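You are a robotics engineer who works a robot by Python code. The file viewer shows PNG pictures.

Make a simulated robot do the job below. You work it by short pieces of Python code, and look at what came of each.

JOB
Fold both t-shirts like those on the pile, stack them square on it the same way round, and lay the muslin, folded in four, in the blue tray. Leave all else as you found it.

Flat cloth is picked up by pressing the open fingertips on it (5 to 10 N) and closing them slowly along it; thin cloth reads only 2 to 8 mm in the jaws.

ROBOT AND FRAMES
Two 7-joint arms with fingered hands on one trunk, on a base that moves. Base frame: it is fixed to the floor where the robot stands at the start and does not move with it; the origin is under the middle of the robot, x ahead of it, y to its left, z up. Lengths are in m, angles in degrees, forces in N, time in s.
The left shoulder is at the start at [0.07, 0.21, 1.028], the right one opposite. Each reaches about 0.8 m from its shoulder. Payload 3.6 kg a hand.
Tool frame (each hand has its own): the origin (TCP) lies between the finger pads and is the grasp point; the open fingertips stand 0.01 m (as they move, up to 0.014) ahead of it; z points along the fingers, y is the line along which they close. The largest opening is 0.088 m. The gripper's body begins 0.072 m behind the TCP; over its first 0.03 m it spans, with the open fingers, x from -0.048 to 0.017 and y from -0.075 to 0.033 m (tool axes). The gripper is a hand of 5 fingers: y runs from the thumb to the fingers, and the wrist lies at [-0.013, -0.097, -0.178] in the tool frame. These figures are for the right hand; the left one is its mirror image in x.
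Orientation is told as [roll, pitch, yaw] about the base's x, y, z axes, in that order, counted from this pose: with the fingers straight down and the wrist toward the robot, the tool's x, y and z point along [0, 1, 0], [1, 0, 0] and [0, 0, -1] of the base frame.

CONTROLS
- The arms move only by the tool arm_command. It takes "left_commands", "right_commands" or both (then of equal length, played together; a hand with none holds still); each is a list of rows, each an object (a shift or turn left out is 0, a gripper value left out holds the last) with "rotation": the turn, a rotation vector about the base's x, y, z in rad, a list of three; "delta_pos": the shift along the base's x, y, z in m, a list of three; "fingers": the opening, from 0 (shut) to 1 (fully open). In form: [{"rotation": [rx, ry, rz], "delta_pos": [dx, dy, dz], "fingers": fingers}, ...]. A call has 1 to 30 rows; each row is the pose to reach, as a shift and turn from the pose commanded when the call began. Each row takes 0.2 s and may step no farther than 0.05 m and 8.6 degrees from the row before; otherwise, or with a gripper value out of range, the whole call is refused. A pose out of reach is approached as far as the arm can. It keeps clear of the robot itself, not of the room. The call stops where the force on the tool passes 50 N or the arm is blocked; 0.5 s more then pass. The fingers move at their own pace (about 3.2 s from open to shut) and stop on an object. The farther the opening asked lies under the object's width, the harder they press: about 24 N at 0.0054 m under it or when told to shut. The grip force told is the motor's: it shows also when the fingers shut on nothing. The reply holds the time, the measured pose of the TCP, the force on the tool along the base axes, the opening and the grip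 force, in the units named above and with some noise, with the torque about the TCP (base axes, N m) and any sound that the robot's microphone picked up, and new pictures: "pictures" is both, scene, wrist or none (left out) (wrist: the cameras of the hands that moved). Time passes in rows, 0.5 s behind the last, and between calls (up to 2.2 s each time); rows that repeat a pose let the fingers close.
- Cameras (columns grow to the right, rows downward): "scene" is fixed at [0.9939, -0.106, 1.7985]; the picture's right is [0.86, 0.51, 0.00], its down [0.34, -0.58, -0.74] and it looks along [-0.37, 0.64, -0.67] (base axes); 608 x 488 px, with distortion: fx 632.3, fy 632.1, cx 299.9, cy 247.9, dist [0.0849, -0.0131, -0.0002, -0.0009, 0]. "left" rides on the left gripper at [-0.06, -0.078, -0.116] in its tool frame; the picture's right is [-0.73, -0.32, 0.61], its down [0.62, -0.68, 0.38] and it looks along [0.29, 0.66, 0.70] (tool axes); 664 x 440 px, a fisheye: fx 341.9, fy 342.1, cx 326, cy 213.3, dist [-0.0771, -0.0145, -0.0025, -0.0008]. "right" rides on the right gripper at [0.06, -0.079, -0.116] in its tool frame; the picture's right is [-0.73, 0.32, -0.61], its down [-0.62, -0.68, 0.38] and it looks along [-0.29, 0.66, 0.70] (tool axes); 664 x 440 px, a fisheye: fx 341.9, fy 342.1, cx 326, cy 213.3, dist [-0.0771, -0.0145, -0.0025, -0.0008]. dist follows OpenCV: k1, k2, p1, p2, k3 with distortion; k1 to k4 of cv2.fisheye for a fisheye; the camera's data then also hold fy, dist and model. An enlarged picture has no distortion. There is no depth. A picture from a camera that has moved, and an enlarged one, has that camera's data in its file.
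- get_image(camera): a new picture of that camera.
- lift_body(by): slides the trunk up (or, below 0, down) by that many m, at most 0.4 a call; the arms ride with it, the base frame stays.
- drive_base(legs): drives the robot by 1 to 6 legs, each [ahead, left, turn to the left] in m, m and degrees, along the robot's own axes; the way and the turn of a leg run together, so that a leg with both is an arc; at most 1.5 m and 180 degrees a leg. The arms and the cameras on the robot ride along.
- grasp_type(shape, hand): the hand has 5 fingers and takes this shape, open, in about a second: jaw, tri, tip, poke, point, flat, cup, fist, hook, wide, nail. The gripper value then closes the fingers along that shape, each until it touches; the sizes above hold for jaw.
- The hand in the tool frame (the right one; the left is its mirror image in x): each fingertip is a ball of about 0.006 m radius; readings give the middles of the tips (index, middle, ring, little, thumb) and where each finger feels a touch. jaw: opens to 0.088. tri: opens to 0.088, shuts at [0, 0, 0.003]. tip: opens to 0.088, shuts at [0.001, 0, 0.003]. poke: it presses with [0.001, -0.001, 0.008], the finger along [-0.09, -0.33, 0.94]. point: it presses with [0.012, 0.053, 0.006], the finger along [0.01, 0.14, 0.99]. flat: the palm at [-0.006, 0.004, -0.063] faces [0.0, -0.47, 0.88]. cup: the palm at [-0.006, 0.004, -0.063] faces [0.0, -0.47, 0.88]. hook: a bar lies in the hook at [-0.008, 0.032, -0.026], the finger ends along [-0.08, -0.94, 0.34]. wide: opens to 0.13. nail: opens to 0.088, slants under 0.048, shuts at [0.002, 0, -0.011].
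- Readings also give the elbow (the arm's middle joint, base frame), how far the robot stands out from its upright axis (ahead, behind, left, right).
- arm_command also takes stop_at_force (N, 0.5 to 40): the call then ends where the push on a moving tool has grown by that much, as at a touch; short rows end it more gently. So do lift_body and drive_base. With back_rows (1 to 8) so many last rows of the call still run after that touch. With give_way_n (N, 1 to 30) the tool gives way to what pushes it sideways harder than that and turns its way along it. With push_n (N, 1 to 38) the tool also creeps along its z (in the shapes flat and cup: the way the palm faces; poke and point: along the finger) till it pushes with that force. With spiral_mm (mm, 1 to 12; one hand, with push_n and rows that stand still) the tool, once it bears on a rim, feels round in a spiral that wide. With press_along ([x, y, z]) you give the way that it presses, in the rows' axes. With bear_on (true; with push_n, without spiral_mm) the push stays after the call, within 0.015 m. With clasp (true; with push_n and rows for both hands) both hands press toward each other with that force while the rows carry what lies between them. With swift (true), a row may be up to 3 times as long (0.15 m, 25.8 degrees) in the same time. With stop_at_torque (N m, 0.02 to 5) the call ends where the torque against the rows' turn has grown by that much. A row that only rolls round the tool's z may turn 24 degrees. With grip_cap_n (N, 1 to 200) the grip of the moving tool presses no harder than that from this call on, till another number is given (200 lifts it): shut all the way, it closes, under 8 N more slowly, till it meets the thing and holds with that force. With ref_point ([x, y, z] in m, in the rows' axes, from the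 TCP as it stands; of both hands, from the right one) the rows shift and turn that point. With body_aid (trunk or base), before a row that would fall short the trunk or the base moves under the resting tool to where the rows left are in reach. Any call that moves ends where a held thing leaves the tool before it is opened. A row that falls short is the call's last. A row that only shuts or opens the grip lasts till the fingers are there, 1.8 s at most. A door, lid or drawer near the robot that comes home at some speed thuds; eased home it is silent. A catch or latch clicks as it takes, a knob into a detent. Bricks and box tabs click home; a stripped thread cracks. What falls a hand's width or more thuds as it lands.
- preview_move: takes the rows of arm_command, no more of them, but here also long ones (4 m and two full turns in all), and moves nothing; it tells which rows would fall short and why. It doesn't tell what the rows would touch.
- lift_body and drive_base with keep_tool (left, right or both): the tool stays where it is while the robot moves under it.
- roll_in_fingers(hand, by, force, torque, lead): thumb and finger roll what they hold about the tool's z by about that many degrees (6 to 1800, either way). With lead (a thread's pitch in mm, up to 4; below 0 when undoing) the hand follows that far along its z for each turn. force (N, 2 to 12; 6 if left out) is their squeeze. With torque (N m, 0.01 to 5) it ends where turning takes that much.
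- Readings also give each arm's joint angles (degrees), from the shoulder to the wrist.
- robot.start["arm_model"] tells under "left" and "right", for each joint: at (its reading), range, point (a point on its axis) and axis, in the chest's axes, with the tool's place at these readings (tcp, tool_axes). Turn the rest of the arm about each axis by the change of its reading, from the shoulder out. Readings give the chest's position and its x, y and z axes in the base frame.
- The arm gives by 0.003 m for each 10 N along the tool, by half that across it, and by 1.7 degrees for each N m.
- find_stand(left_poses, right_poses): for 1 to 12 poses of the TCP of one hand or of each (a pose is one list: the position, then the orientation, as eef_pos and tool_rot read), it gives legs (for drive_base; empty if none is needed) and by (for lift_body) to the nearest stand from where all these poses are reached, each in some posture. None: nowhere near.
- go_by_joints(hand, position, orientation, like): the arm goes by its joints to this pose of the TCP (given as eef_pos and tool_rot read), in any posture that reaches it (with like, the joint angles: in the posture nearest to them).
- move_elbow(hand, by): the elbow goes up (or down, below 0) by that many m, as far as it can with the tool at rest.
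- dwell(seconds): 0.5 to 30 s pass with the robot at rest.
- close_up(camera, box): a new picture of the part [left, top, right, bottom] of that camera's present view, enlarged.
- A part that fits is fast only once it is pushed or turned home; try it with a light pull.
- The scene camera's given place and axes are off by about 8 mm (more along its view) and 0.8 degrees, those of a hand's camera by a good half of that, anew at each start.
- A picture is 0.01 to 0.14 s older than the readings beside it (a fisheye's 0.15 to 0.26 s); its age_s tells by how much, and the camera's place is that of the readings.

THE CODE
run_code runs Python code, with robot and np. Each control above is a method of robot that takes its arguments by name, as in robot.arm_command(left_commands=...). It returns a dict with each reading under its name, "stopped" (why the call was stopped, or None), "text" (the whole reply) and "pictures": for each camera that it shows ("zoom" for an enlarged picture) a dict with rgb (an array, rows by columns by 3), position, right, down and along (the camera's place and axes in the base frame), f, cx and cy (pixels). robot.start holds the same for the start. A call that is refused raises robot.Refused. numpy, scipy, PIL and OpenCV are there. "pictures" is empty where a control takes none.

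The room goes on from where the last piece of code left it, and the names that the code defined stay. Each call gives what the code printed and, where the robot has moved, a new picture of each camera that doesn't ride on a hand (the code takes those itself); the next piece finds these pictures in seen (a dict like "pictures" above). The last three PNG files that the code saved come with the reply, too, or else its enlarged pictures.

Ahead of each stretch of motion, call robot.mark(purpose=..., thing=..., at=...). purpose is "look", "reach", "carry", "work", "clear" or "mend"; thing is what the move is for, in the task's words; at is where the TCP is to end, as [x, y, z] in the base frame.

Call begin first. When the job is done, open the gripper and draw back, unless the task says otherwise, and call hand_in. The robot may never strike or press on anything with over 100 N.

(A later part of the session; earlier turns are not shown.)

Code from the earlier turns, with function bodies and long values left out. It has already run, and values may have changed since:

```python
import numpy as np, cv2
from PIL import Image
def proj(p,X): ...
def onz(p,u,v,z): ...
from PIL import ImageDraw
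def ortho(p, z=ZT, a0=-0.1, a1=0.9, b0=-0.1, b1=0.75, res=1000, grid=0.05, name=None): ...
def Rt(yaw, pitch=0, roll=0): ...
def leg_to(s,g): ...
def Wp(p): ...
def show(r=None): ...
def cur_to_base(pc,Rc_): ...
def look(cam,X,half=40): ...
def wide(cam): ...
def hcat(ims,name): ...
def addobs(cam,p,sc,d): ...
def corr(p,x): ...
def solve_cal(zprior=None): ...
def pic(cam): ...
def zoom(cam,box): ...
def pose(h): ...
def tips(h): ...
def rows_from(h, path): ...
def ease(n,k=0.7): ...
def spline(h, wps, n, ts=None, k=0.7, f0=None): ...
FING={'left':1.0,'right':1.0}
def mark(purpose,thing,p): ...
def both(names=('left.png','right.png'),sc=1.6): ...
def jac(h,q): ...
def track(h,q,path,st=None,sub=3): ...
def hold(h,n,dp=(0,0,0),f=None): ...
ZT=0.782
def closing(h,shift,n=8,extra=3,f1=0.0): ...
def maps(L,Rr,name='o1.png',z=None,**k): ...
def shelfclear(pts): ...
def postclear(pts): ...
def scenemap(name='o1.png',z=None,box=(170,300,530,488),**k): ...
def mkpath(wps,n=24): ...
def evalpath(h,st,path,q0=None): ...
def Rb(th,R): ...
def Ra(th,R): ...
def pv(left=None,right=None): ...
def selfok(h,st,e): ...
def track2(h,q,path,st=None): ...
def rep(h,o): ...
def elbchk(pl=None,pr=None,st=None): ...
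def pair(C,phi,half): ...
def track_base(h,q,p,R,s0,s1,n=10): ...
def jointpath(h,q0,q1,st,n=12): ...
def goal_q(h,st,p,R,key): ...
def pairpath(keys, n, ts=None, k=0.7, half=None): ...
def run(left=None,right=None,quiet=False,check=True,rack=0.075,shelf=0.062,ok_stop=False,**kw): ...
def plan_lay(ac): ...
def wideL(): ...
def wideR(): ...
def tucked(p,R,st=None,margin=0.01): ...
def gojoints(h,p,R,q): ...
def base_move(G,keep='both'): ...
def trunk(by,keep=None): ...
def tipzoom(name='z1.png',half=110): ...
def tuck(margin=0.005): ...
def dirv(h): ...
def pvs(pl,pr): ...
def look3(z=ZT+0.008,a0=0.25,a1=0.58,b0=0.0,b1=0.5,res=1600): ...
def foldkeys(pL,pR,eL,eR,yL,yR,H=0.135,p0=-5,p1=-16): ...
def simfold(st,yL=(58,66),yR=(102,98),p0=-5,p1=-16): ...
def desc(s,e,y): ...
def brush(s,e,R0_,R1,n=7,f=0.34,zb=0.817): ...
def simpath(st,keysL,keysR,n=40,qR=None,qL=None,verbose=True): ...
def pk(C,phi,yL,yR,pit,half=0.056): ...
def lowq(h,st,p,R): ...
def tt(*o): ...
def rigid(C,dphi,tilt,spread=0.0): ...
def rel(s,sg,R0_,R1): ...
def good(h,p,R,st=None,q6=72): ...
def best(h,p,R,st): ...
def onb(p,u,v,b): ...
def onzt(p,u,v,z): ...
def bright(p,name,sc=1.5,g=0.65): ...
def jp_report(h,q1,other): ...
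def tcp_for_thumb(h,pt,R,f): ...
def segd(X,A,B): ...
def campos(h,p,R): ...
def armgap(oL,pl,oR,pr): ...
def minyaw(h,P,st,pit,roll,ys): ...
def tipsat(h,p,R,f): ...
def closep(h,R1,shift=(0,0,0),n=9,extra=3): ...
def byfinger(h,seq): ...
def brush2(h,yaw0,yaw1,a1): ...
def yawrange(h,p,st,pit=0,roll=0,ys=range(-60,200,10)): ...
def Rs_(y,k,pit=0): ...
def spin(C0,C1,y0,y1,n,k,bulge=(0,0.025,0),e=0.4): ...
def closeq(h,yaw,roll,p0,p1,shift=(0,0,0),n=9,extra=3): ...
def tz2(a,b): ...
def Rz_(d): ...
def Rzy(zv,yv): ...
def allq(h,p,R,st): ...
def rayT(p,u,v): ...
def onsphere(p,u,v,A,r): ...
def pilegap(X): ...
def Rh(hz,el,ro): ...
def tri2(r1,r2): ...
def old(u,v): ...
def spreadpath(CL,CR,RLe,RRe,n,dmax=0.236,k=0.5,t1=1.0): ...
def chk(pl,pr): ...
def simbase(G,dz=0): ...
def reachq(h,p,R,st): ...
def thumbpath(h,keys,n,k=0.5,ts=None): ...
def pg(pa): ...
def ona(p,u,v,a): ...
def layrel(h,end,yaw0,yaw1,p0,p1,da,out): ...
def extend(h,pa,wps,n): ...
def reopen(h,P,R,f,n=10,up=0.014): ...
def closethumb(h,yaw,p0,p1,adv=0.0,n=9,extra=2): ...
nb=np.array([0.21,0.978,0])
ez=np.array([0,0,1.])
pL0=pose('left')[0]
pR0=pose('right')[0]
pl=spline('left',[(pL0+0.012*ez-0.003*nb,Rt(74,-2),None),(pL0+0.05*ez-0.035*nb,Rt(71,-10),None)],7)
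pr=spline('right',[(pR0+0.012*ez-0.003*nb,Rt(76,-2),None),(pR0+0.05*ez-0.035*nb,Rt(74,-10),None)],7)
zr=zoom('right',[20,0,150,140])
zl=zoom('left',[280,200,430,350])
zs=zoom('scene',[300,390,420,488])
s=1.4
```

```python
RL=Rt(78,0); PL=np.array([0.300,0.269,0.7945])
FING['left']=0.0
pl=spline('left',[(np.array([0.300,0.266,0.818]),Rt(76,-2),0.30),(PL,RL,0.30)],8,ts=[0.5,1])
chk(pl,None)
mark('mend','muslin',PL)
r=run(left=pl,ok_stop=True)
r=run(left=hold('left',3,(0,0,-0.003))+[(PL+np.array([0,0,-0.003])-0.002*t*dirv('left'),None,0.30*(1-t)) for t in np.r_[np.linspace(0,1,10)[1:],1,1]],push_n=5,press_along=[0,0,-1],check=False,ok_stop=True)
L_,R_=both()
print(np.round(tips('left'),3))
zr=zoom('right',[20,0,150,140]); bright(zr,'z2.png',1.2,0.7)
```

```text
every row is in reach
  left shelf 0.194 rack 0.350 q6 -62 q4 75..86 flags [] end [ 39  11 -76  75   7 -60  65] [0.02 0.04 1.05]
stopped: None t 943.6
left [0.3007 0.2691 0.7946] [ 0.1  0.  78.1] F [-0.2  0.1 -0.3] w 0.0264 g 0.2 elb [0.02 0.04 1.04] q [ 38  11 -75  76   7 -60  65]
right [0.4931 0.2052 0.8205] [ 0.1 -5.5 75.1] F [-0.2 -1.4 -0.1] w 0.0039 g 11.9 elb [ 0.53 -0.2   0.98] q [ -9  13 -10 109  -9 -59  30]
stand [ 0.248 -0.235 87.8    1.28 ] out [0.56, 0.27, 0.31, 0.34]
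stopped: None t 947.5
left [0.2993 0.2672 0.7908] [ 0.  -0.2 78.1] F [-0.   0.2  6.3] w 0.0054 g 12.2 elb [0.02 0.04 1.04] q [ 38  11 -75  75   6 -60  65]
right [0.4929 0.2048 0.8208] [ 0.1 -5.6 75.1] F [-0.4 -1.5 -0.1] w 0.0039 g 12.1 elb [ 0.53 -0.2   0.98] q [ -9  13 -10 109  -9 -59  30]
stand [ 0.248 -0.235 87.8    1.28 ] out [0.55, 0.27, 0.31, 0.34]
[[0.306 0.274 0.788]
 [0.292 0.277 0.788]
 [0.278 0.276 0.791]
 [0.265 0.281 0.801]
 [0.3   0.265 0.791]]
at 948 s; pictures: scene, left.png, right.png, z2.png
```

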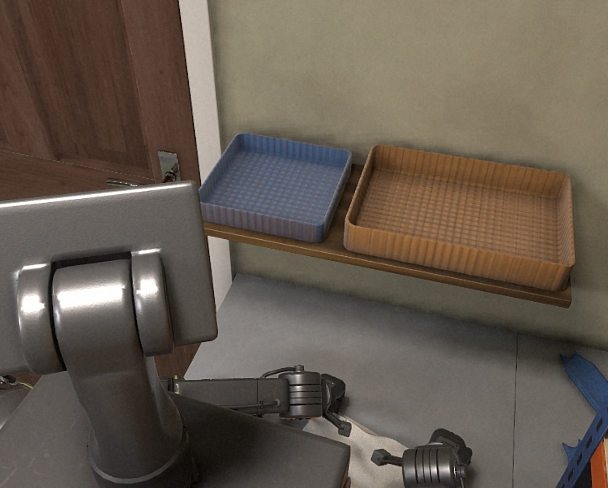

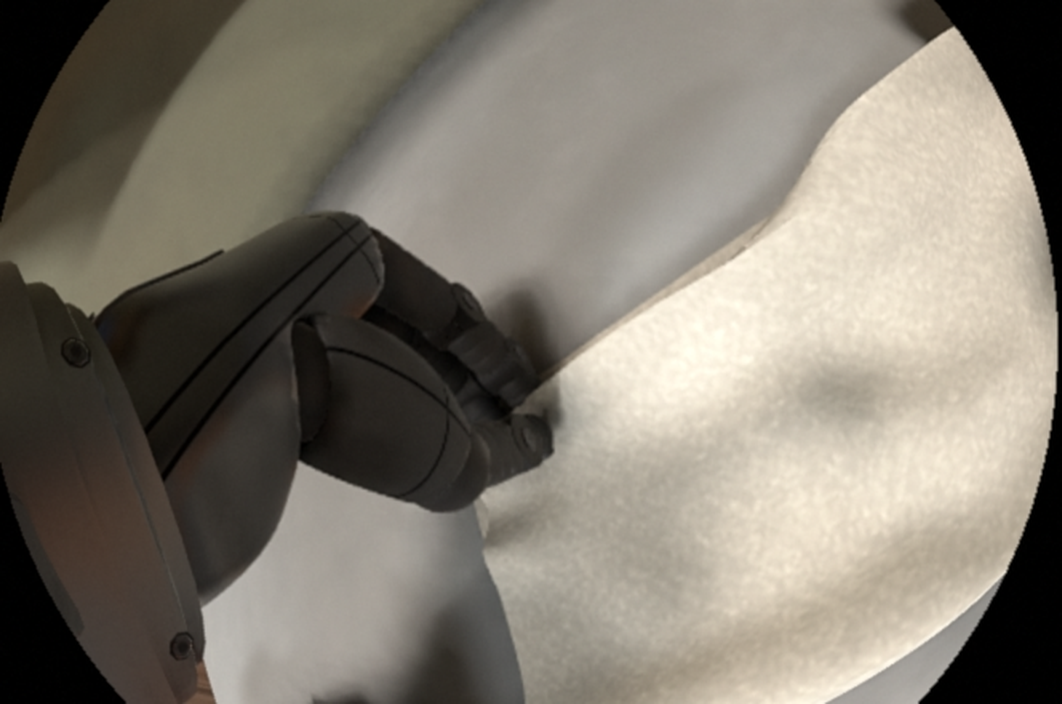

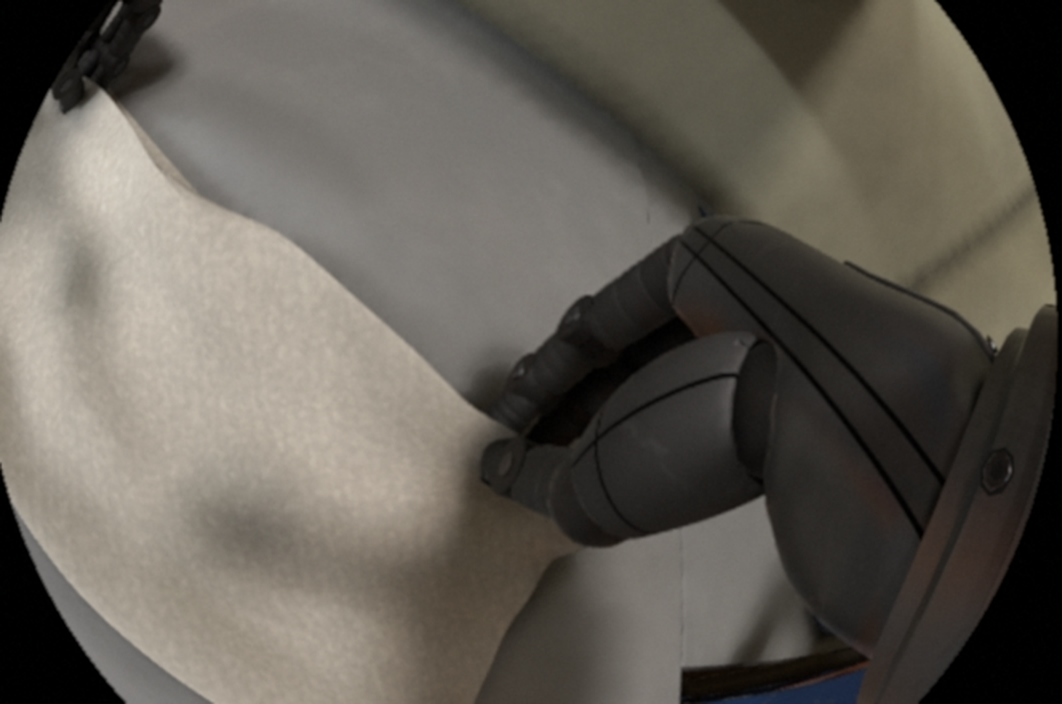

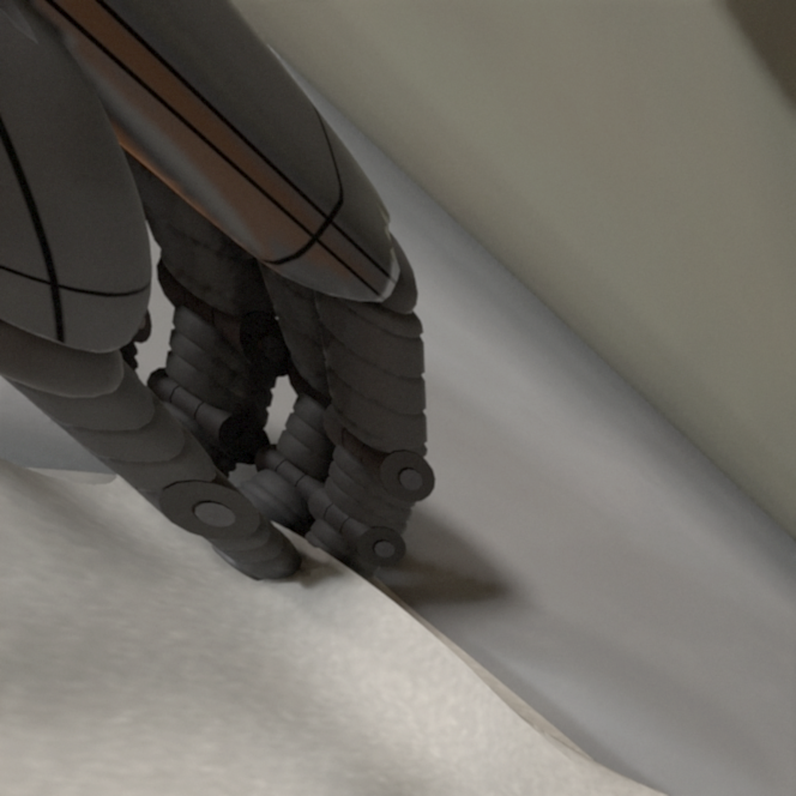

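```python
Dp=np.array([0.266,0.272,ZT]); nb=np.array([0.189,0.982,0]); ub=np.array([0.982,-0.189,0])
def S_(t,s,h): return Dp+t*ub+s*nb+h*ez
ts=[0.12,0.42,0.72,1.0]
pl=spline('left',[(S_(0.034,-0.006,0.028),Rt(76,-3),None),(S_(0.038,-0.06,0.07),Rt(69,-16),None),(S_(0.044,-0.125,0.097),Rt(62,-27),None),(S_(0.048,-0.175,0.09),Rt(58,-32),None)],16,ts=ts)
pr=spline('right',[(S_(0.236,-0.026,0.043),Rt(75,-7),None),(S_(0.240,-0.065,0.072),Rt(75,-15),None),(S_(0.246,-0.125,0.097),Rt(74,-23),None),(S_(0.250,-0.175,0.09),Rt(73,-26),None)],16,ts=ts)
chk(pl,pr); print(pg(pl)); print([round(float(np.linalg.norm(a[0]-b[0])),3) for a,b in zip(pl,pr)],np.linalg.norm(pose('left')[0]-pose('right')[0]))
```

```text
every row is in reach
  left shelf 0.205 rack 0.350 q6 -62 q4 77..119 flags [] end [ 17  36 -87 119 -49 -56  83] [-0.11 -0.07  1.03]
  right shelf 0.255 rack 0.118 q6 -59 q4 109..132 flags [] end [-50   0  -5 131 -45 -25  47] [ 0.45 -0.39  1.06]
armgap [0.149 0.155 0.202 0.083]
0.026288633388595974
[0.205, 0.204, 0.204, 0.203, 0.203, 0.202, 0.202, 0.202, 0.202, 0.202, 0.202, 0.202, 0.202, 0.202, 0.202, 0.202] 0.20560817104385712
at 948 s; pictures: scene
```

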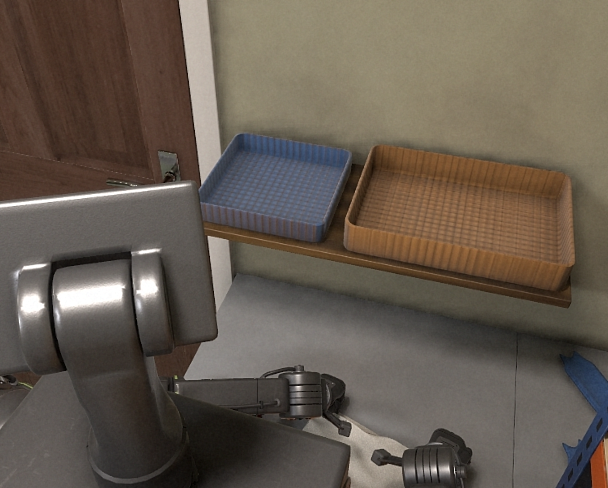

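```python
mark('work','muslin',pr[-1][0])
r=run(left=pl[:9],right=pr[:9])
L_,R_=both()
zs=zoom('scene',[280,390,500,488])
ortho(zs,z=ZT+0.003,a0=0.22,a1=0.6,b0=0.12,b1=0.34,res=2600,grid=0.02,name='o1.png');
```

```text
stopped: None t 950.0
left [0.2882 0.1703 0.8689] [ -0.1 -21.9  65.2] F [-0.8  1.5 -2. ] w 0.0044 g 11.9 elb [-0.08 -0.02  1.03] q [ 27  29 -81 112 -24 -61  73]
right [0.4869 0.1319 0.8715] [ -0.1 -19.5  74.6] F [ 0.2 -1.8 -0.5] w 0.0039 g 12.5 elb [ 0.53 -0.3   1.01] q [-30  14 -10 128 -26 -48  41]
stand [ 0.248 -0.235 87.8    1.28 ] out [0.44, 0.27, 0.39, 0.34]
at 950 s; pictures: scene, left.png, right.png, o1.png
```

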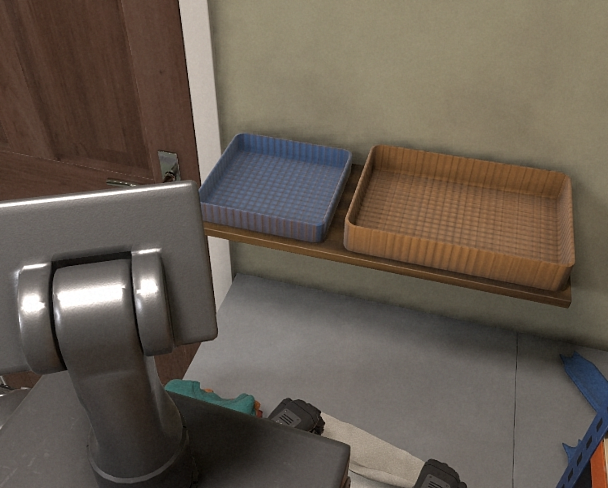

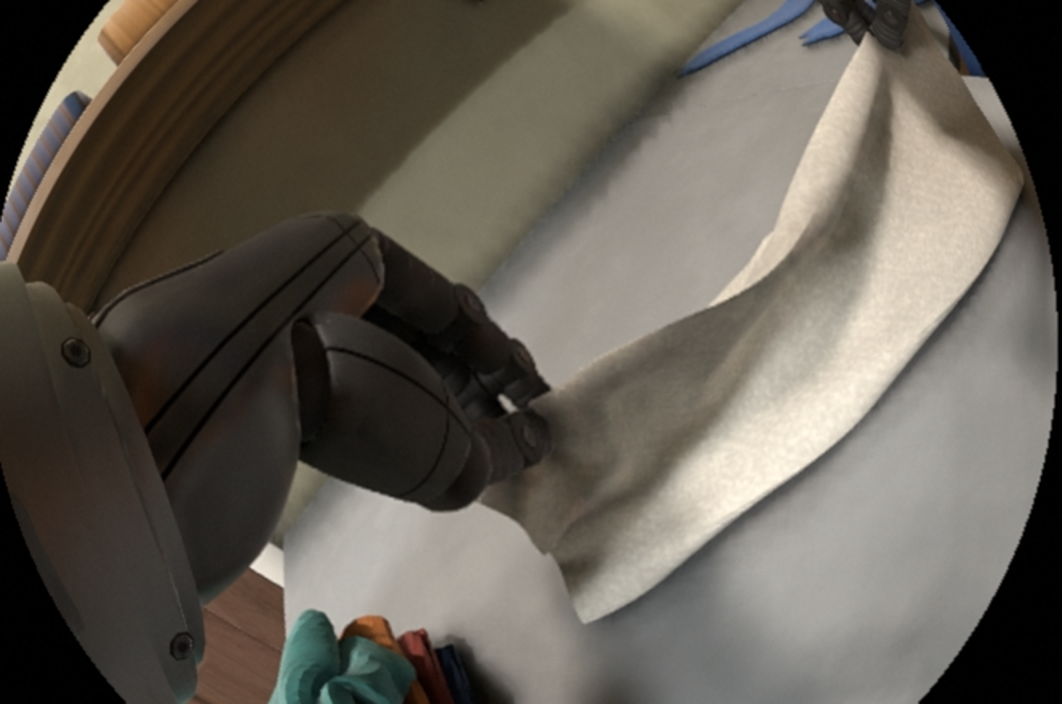

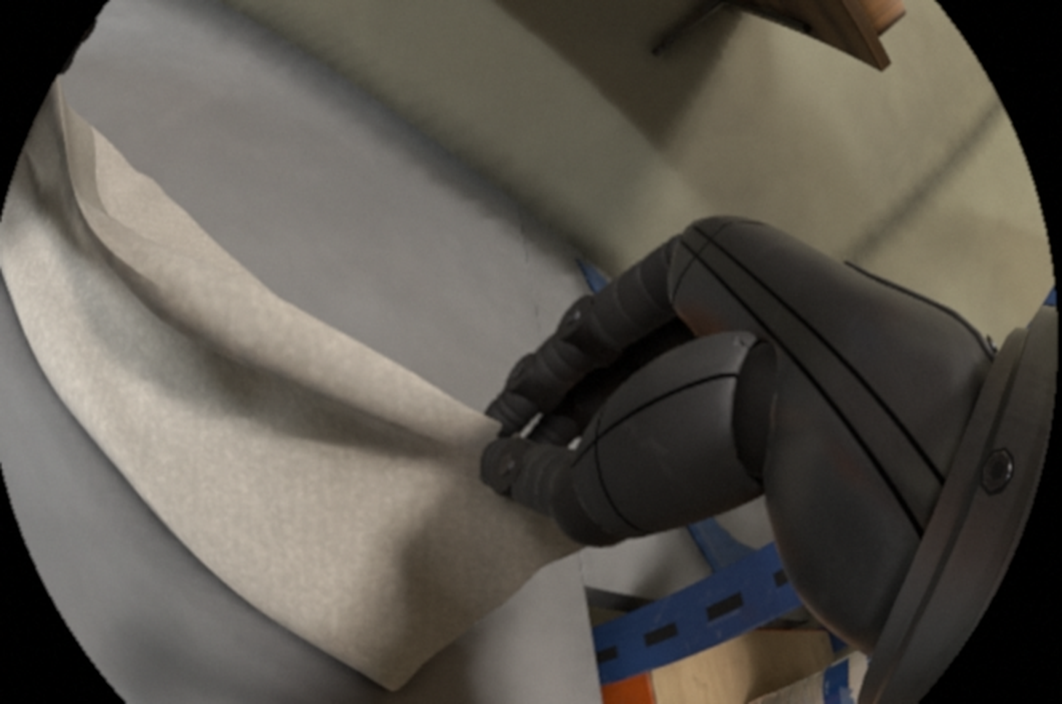

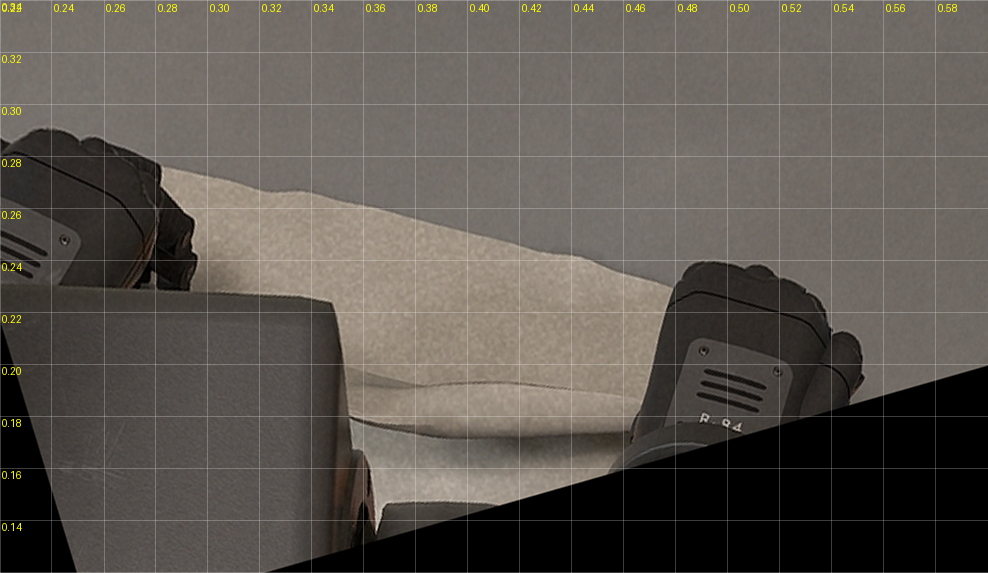

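```python
Dp=np.array([0.267,0.2795,ZT]); nb=np.array([0.232,0.973,0]); ub=np.array([0.973,-0.232,0])
def ts_(p): d=np.array(p)-Dp; return np.round([d@ub,d@nb,d[2]],3)
print(ts_(pose('left')[0]),ts_(pose('right')[0]))
pl=spline('left',[(S_(0.050,-0.14,0.097),Rt(61,-28),None),(S_(0.052,-0.178,0.092),Rt(58,-32),None)],7)
pr=spline('right',[(S_(0.254,-0.138,0.097),Rt(73,-24),None),(S_(0.257,-0.175,0.092),Rt(72,-26),None)],7)
chk(pl,pr); print(pg(pl))
r=run(left=pl,right=pr)
L_,R_=both()
zs=zoom('scene',[280,390,500,488])
ortho(zs,z=ZT+0.003,a0=0.22,a1=0.6,b0=0.12,b1=0.34,res=2600,grid=0.02,name='o1.png');
```

```text
[ 0.046 -0.101  0.087] [ 0.248 -0.093  0.09 ]
every row is in reach
  left shelf 0.292 rack 0.391 q6 -61 q4 113..120 flags [] end [ 17  36 -86 120 -49 -55  82] [-0.11 -0.07  1.03]
  right shelf 0.335 rack 0.115 q6 -47 q4 129..132 flags [] end [-51   2  -7 132 -50 -28  53] [ 0.46 -0.39  1.06]
armgap [0.181 0.166 0.203 0.107]
0.025463783190238048
stopped: None t 952.4
left [0.276  0.0937 0.8742] [ -0.1 -32.   58.1] F [-0.2  1.9 -2.8] w 0.0044 g 12.3 elb [-0.11 -0.07  1.03] q [ 18  37 -87 120 -49 -56  82]
right [0.4758 0.0482 0.874 ] [ -0.2 -25.8  72.1] F [ 0.3 -1.4 -0.1] w 0.0039 g 12.1 elb [ 0.52 -0.39  1.06] q [-49  13 -13 132 -56 -38  65]
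stand [ 0.248 -0.235 87.8    1.28 ] out [0.36, 0.27, 0.43, 0.33]
at 952 s; pictures: scene, left.png, right.png, o1.png
```

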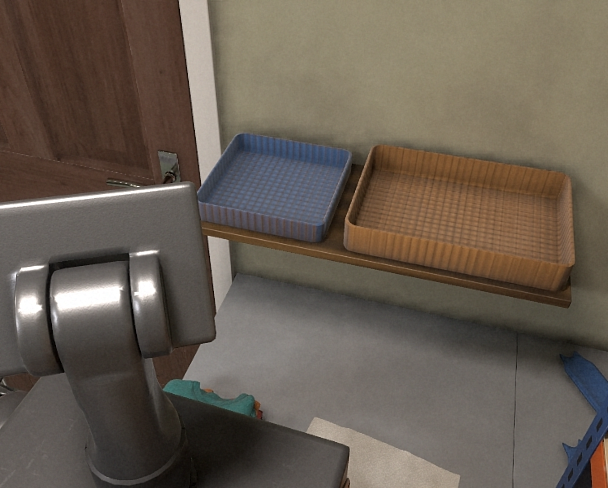

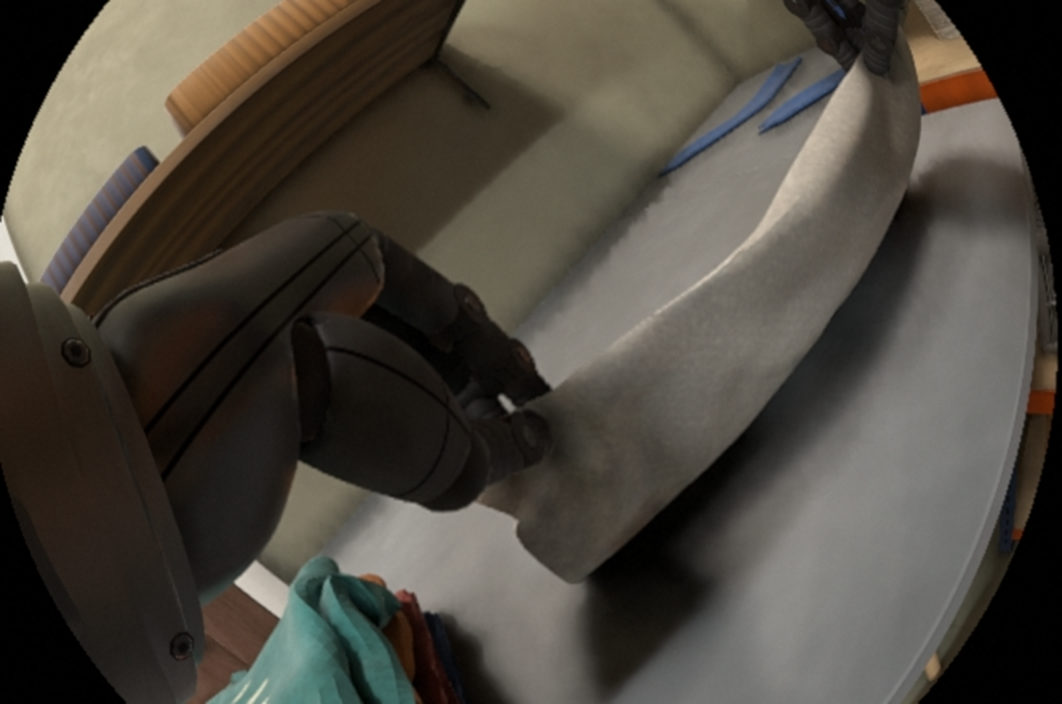

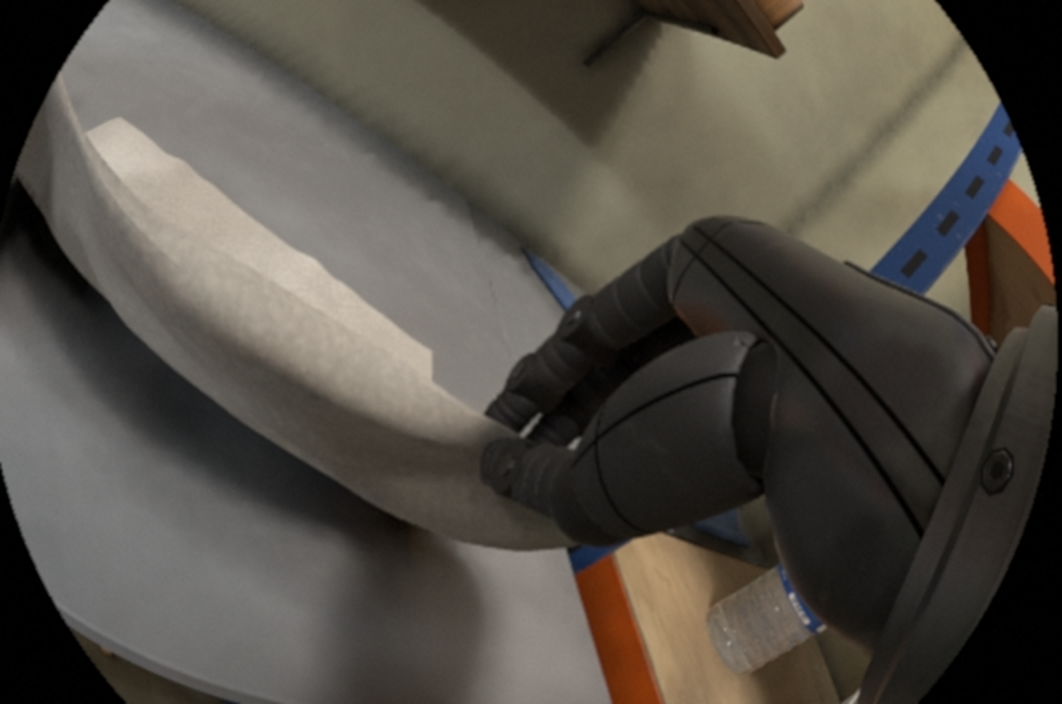

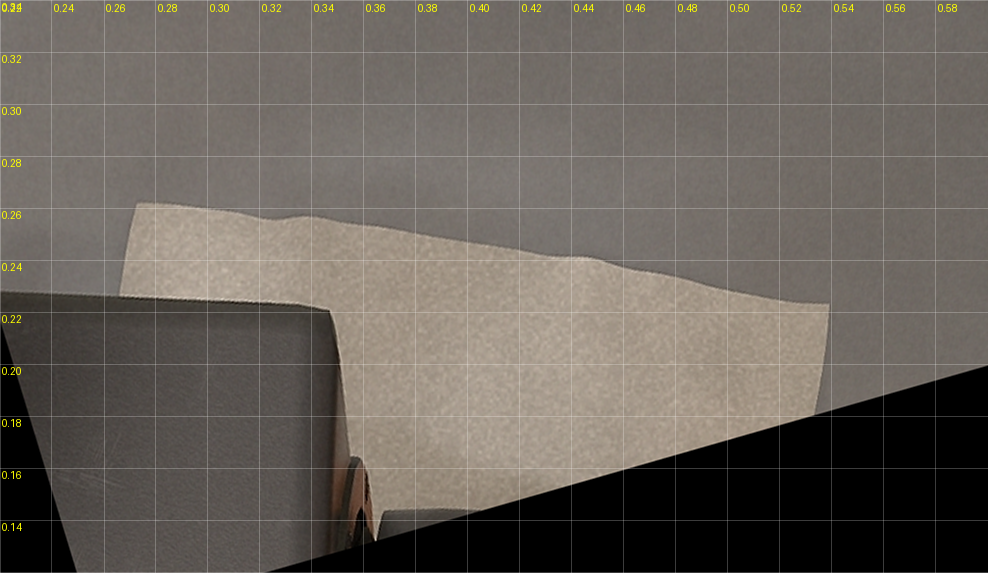

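```python
Dp=np.array([0.273,0.262,ZT]); nb=np.array([0.149,0.989,0]); ub=np.array([0.989,-0.149,0])
print(ts_(pose('left')[0]),ts_(pose('right')[0]))
pl=spline('left',[(S_(0.031,-0.135,0.080),Rt(63,-31),None),(S_(0.032,-0.100,0.056),Rt(71,-29),None),(S_(0.032,-0.072,0.040),Rt(78,-27),None)],10)
pr=spline('right',[(S_(0.236,-0.140,0.085),Rt(73,-27),None),(S_(0.237,-0.098,0.061),Rt(75,-27),None),(S_(0.237,-0.062,0.041),Rt(77,-27),None)],10)
chk(pl,pr); print(pg(pl))
mark('work','muslin',pr[-1][0])
r=run(left=pl,right=pr)
L_,R_=both()
zs=zoom('scene',[300,390,480,488]); bright(zs,'z3.png',1.5,0.9)
```

```text
[ 0.028 -0.166  0.092] [ 0.232 -0.181  0.092]
every row is in reach
  left shelf 0.319 rack 0.362 q6 -64 q4 97..119 flags [] end [ 20  19 -78  97 -41 -64  86] [-0.03 -0.05  1.  ]
  right shelf 0.340 rack 0.097 q6 -39 q4 112..132 flags [] end [-25  19 -13 112 -42 -34  62] [ 0.55 -0.28  1.  ]
armgap [0.158 0.152 0.205 0.085]
0.010486631772962702
stopped: None t 955.5
left [0.2947 0.1875 0.8214] [  0.1 -27.   77.8] F [-1.1  1.7 -1.6] w 0.0044 g 11.9 elb [-0.03 -0.05  1.  ] q [ 20  19 -78  97 -41 -64  86]
right [0.4991 0.1669 0.8226] [  0.4 -26.9  76.5] F [ 1.  -1.6 -1.3] w 0.0039 g 12.0 elb [ 0.55 -0.28  1.  ] q [-24  18 -13 111 -42 -34  62]
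stand [ 0.248 -0.235 87.8    1.28 ] out [0.46, 0.27, 0.35, 0.37]
at 956 s; pictures: scene, left.png, right.png, z3.png
```

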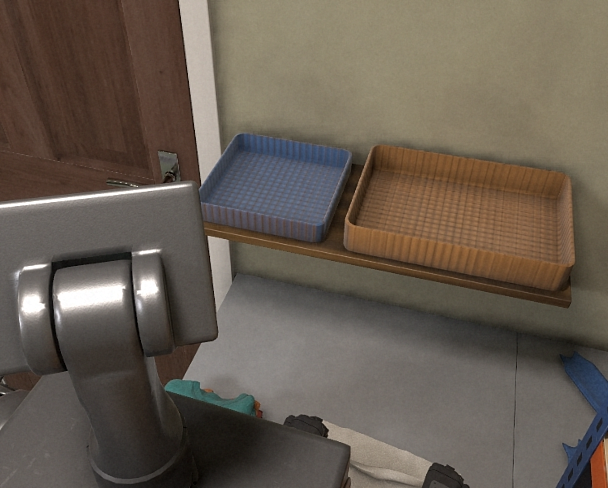

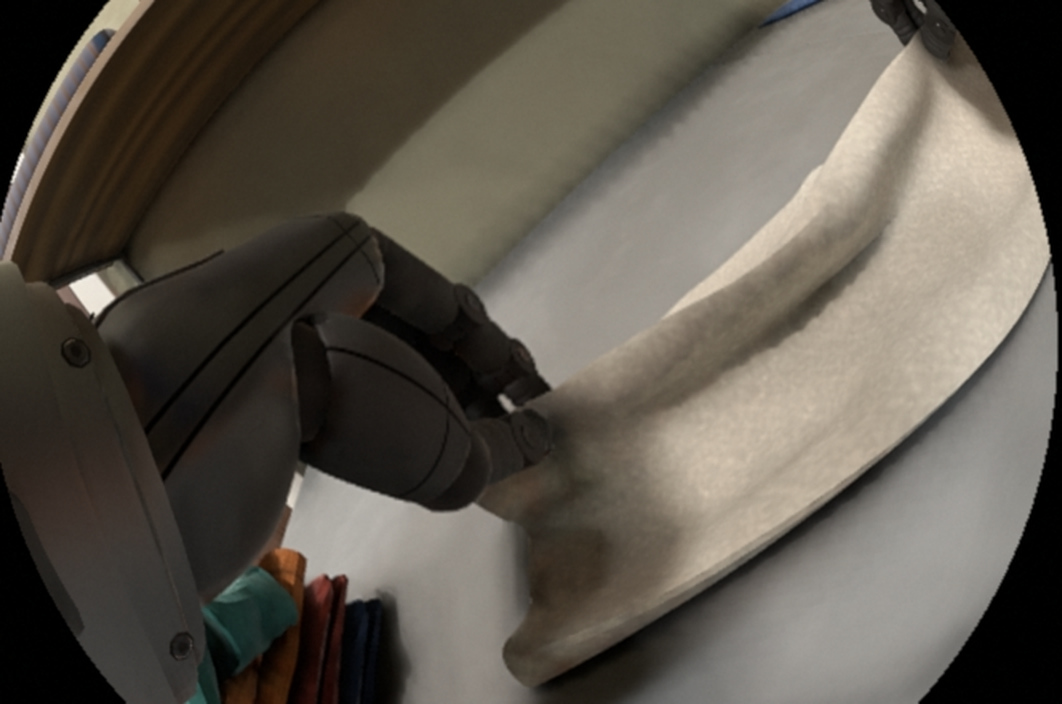

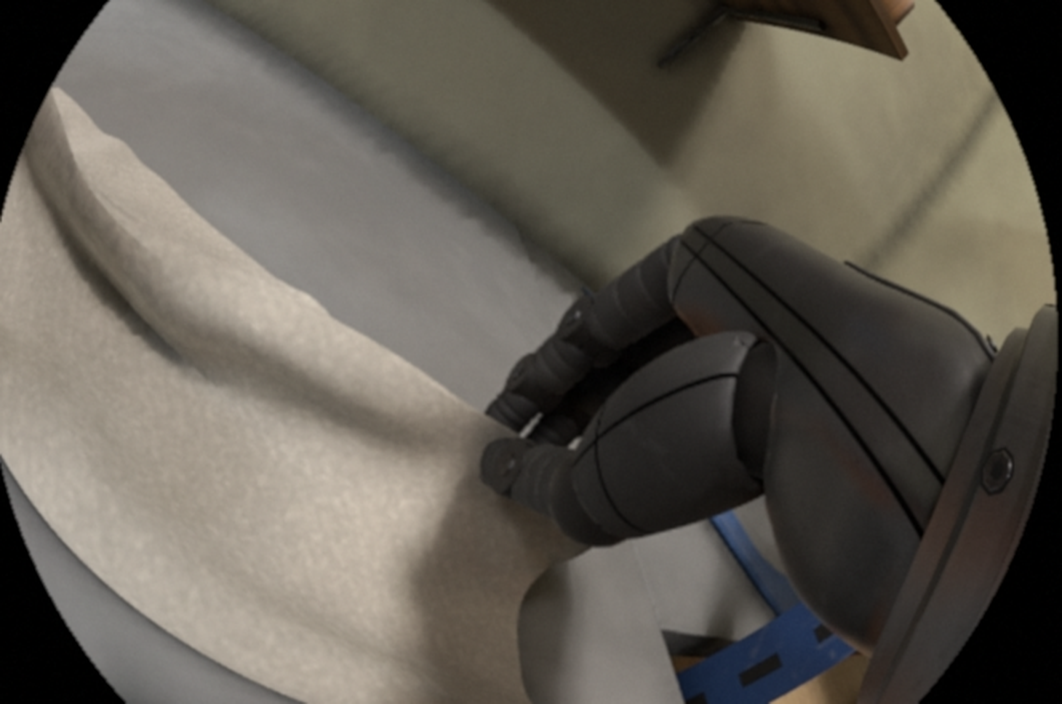

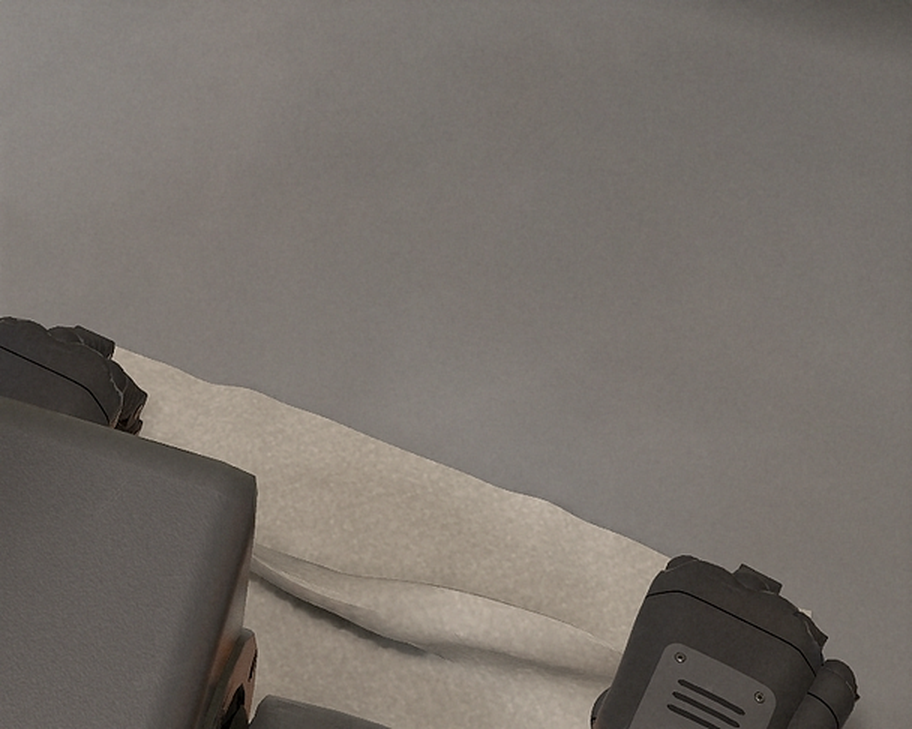

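```python
for p_,pts in((L_,((533,687),(700,592),(900,440),(1000,345))),(R_,((5,470),(120,598),(270,692)))):
    print([ts_(onzt(p_,u/1.6,v/1.6,0.788)).tolist() for u,v in pts])
zl=zoom('left',[520,0,664,140]); bright(zl,'z1.png',1.3,0.75)
zr=zoom('right',[20,0,150,140]); bright(zr,'z2.png',1.3,0.75)
ortho(zs,z=ZT+0.003,a0=0.26,a1=0.56,b0=0.12,b1=0.30,res=3200,grid=0.02,name='o1.png');
```

```text
[[-0.002, -0.127, 0.006], [0.05, -0.125, 0.006], [0.107, -0.128, 0.006], [0.144, -0.135, 0.006]]
[[0.13, -0.133, 0.006], [0.167, -0.136, 0.006], [0.201, -0.137, 0.006]]
at 956 s; pictures: z1.png, z2.png, o1.png
```

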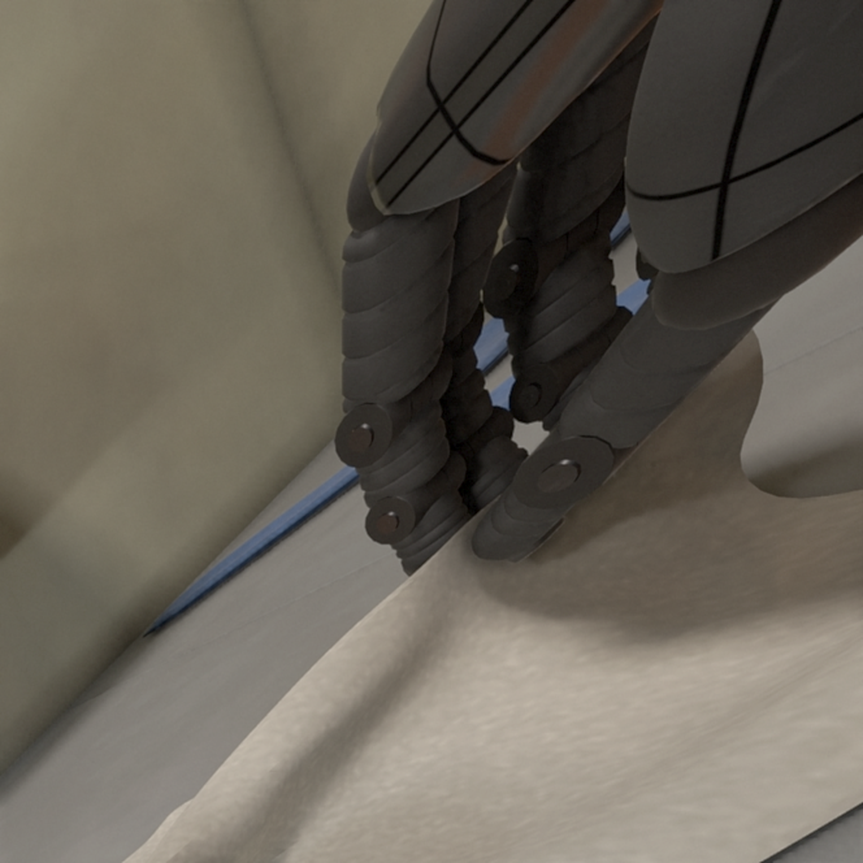

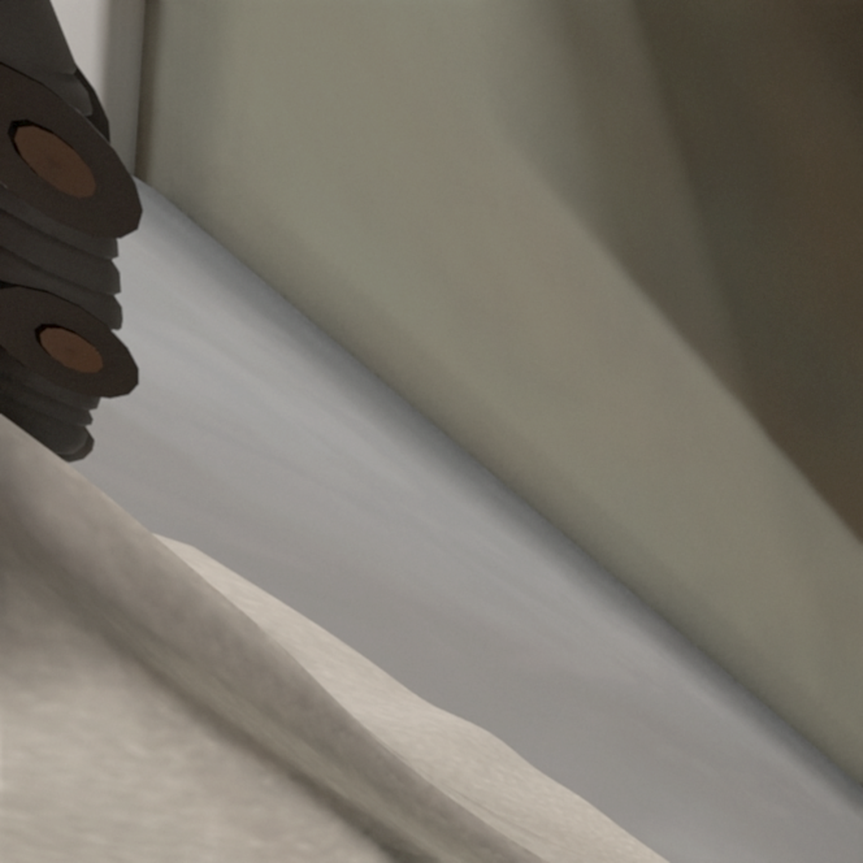

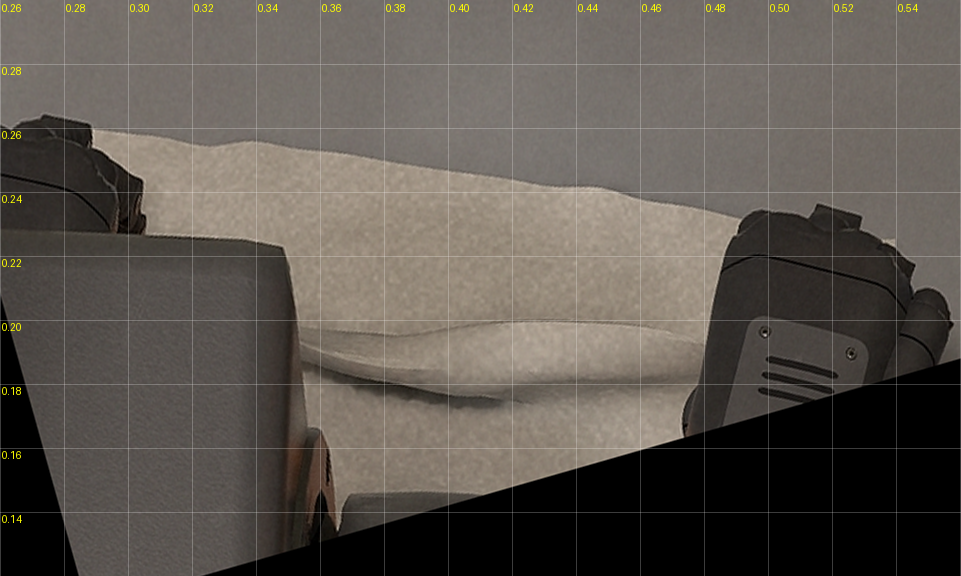

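```python
pts=[(0.36,0.1975),(0.38,0.1955),(0.40,0.1975),(0.42,0.1997),(0.44,0.1997),(0.46,0.1978),(0.475,0.194)]
uv=[proj(zs,Wp((a,b,ZT+0.003))) for a,b in pts]
zr=zoom('right',[40,90,260,270]); zl=zoom('left',[400,60,600,240])
for p_,nm in((zr,'z2.png'),(zl,'z1.png')):
    im=Image.fromarray(p_['rgb']).resize((996,996),Image.LANCZOS); d=ImageDraw.Draw(im)
    for z,c in((0.786,'red'),(0.796,'green'),(0.806,'blue'),(0.816,'magenta')):
        for u,v in uv:
            q=proj(p_,onz(zs,u,v,z))*1.5; d.ellipse([q[0]-2,q[1]-2,q[0]+2,q[1]+2],fill=c)
    im.save(nm)
```

```text
at 956 s; pictures: z2.png, z1.png
```

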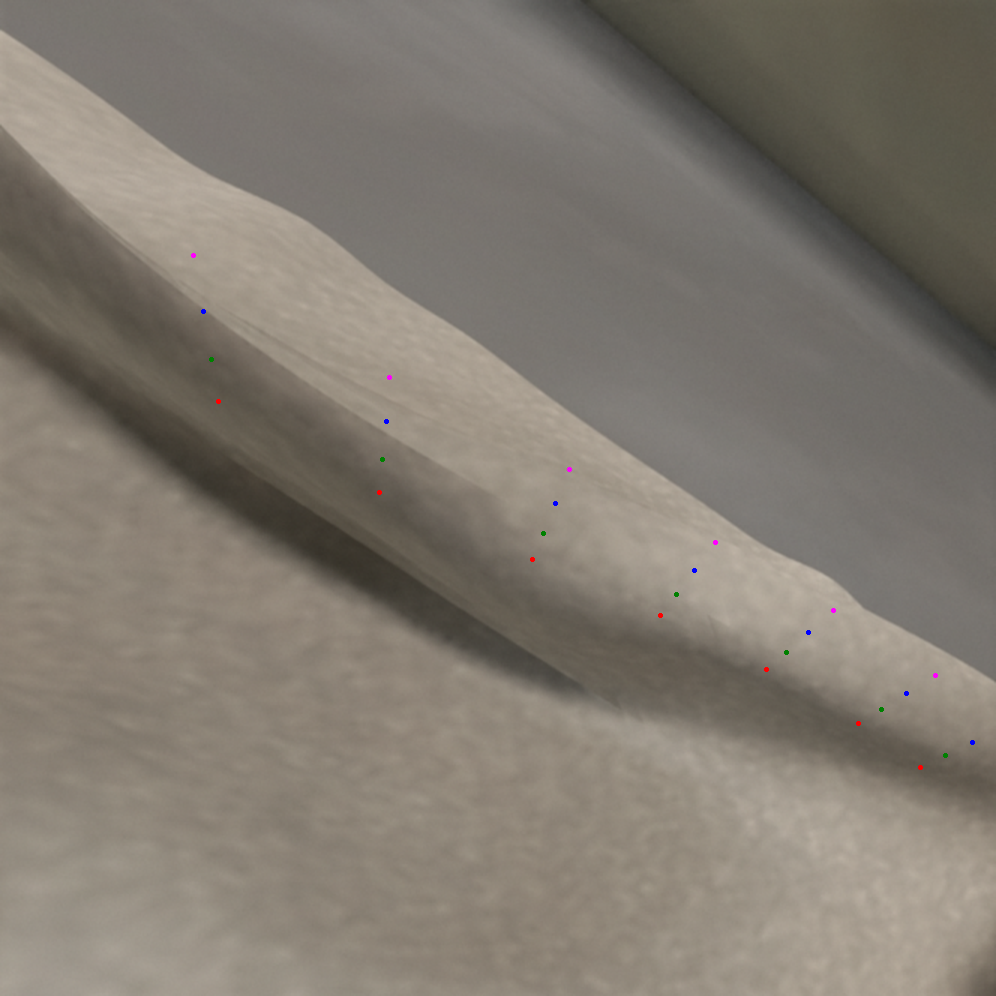

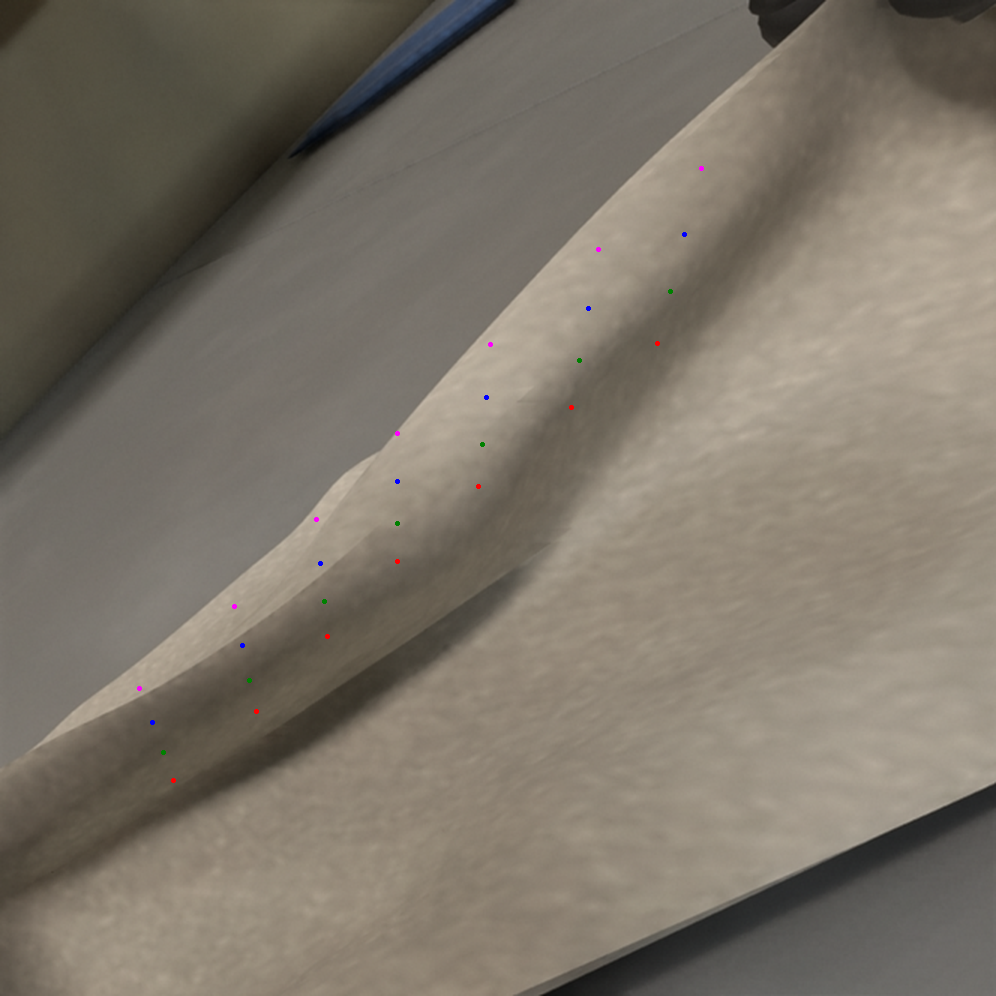

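```python
ts=[0.3,0.62,1.0]
pl=spline('left',[(S_(0.032,-0.053,0.035),Rt(79,-22),None),(S_(0.032,-0.054,0.024),Rt(80,-11),None),(S_(0.032,-0.055,0.015),Rt(81,0),None)],9,ts=ts)
pr=spline('right',[(S_(0.237,-0.041,0.035),Rt(76,-22),None),(S_(0.237,-0.042,0.024),Rt(76,-11),None),(S_(0.237,-0.043,0.015),Rt(77,0),None)],9,ts=ts)
chk(pl,pr); print(pg(pl))
```

```text
every row is in reach
  left shelf 0.254 rack 0.344 q6 -70 q4 90..96 flags [] end [ 27  13 -71  90  -3 -70  67] [ 0.   -0.01  1.02]
  right shelf 0.272 rack 0.064 q6 -61 q4 107..111 flags [] end [ -6  28 -21 107  -1 -61  44] [ 0.6  -0.18  1.  ]
armgap [0.154 0.148 0.205 0.081]
0.035492562587297695
at 956 s; pictures: scene
```

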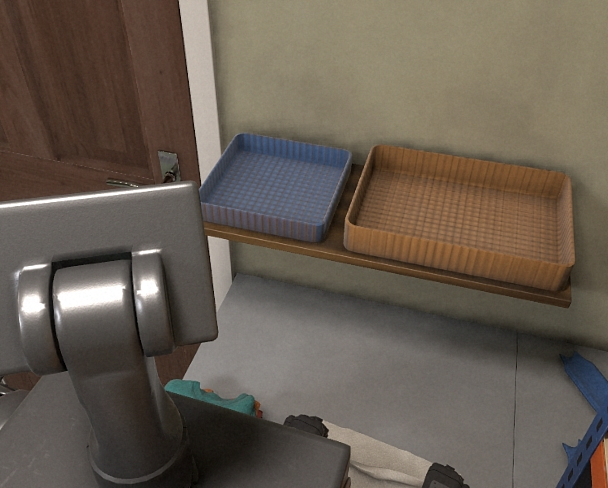

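```python
tuck()
pl=spline('left',[(S_(0.032,-0.053,0.035),Rt(79,-22),None),(S_(0.032,-0.054,0.024),Rt(80,-11),None),(S_(0.032,-0.055,0.015),Rt(81,0),None)],9,ts=ts)
pr=spline('right',[(S_(0.237,-0.041,0.035),Rt(76,-22),None),(S_(0.237,-0.042,0.024),Rt(75,-11),None),(S_(0.237,-0.043,0.015),Rt(75,0),None)],9,ts=ts)
chk(pl,pr)
```

```text
tuck: now [ 0.55  -0.273  1.001] lowest [ 0.476 -0.286  0.993] innermost [ 0.476 -0.286  0.993]
stopped: None t 956.2
left [0.294  0.1871 0.8217] [  0.  -27.   77.8] F [-1.2  1.8 -1.7] w 0.0044 g 11.6 elb [-0.03 -0.05  1.  ] q [ 20  19 -78  97 -41 -64  86]
right [0.4984 0.1665 0.8231] [  0.4 -27.   76.5] F [ 0.2 -1.9 -0.2] w 0.0039 g 11.6 elb [ 0.53 -0.28  1.  ] q [-25  14 -10 111 -40 -31  56]
stand [ 0.248 -0.235 87.8    1.28 ] out [0.46, 0.27, 0.35, 0.34]
every row is in reach
  left shelf 0.254 rack 0.344 q6 -70 q4 89..96 flags [] end [ 27  13 -71  89  -3 -70  67] [ 0.   -0.01  1.02]
  right shelf 0.272 rack 0.081 q6 -62 q4 107..111 flags [] end [ -8  24 -17 107  -3 -62  40] [ 0.58 -0.19  0.99]
armgap [0.153 0.147 0.205 0.079]
at 956 s; pictures: scene
```

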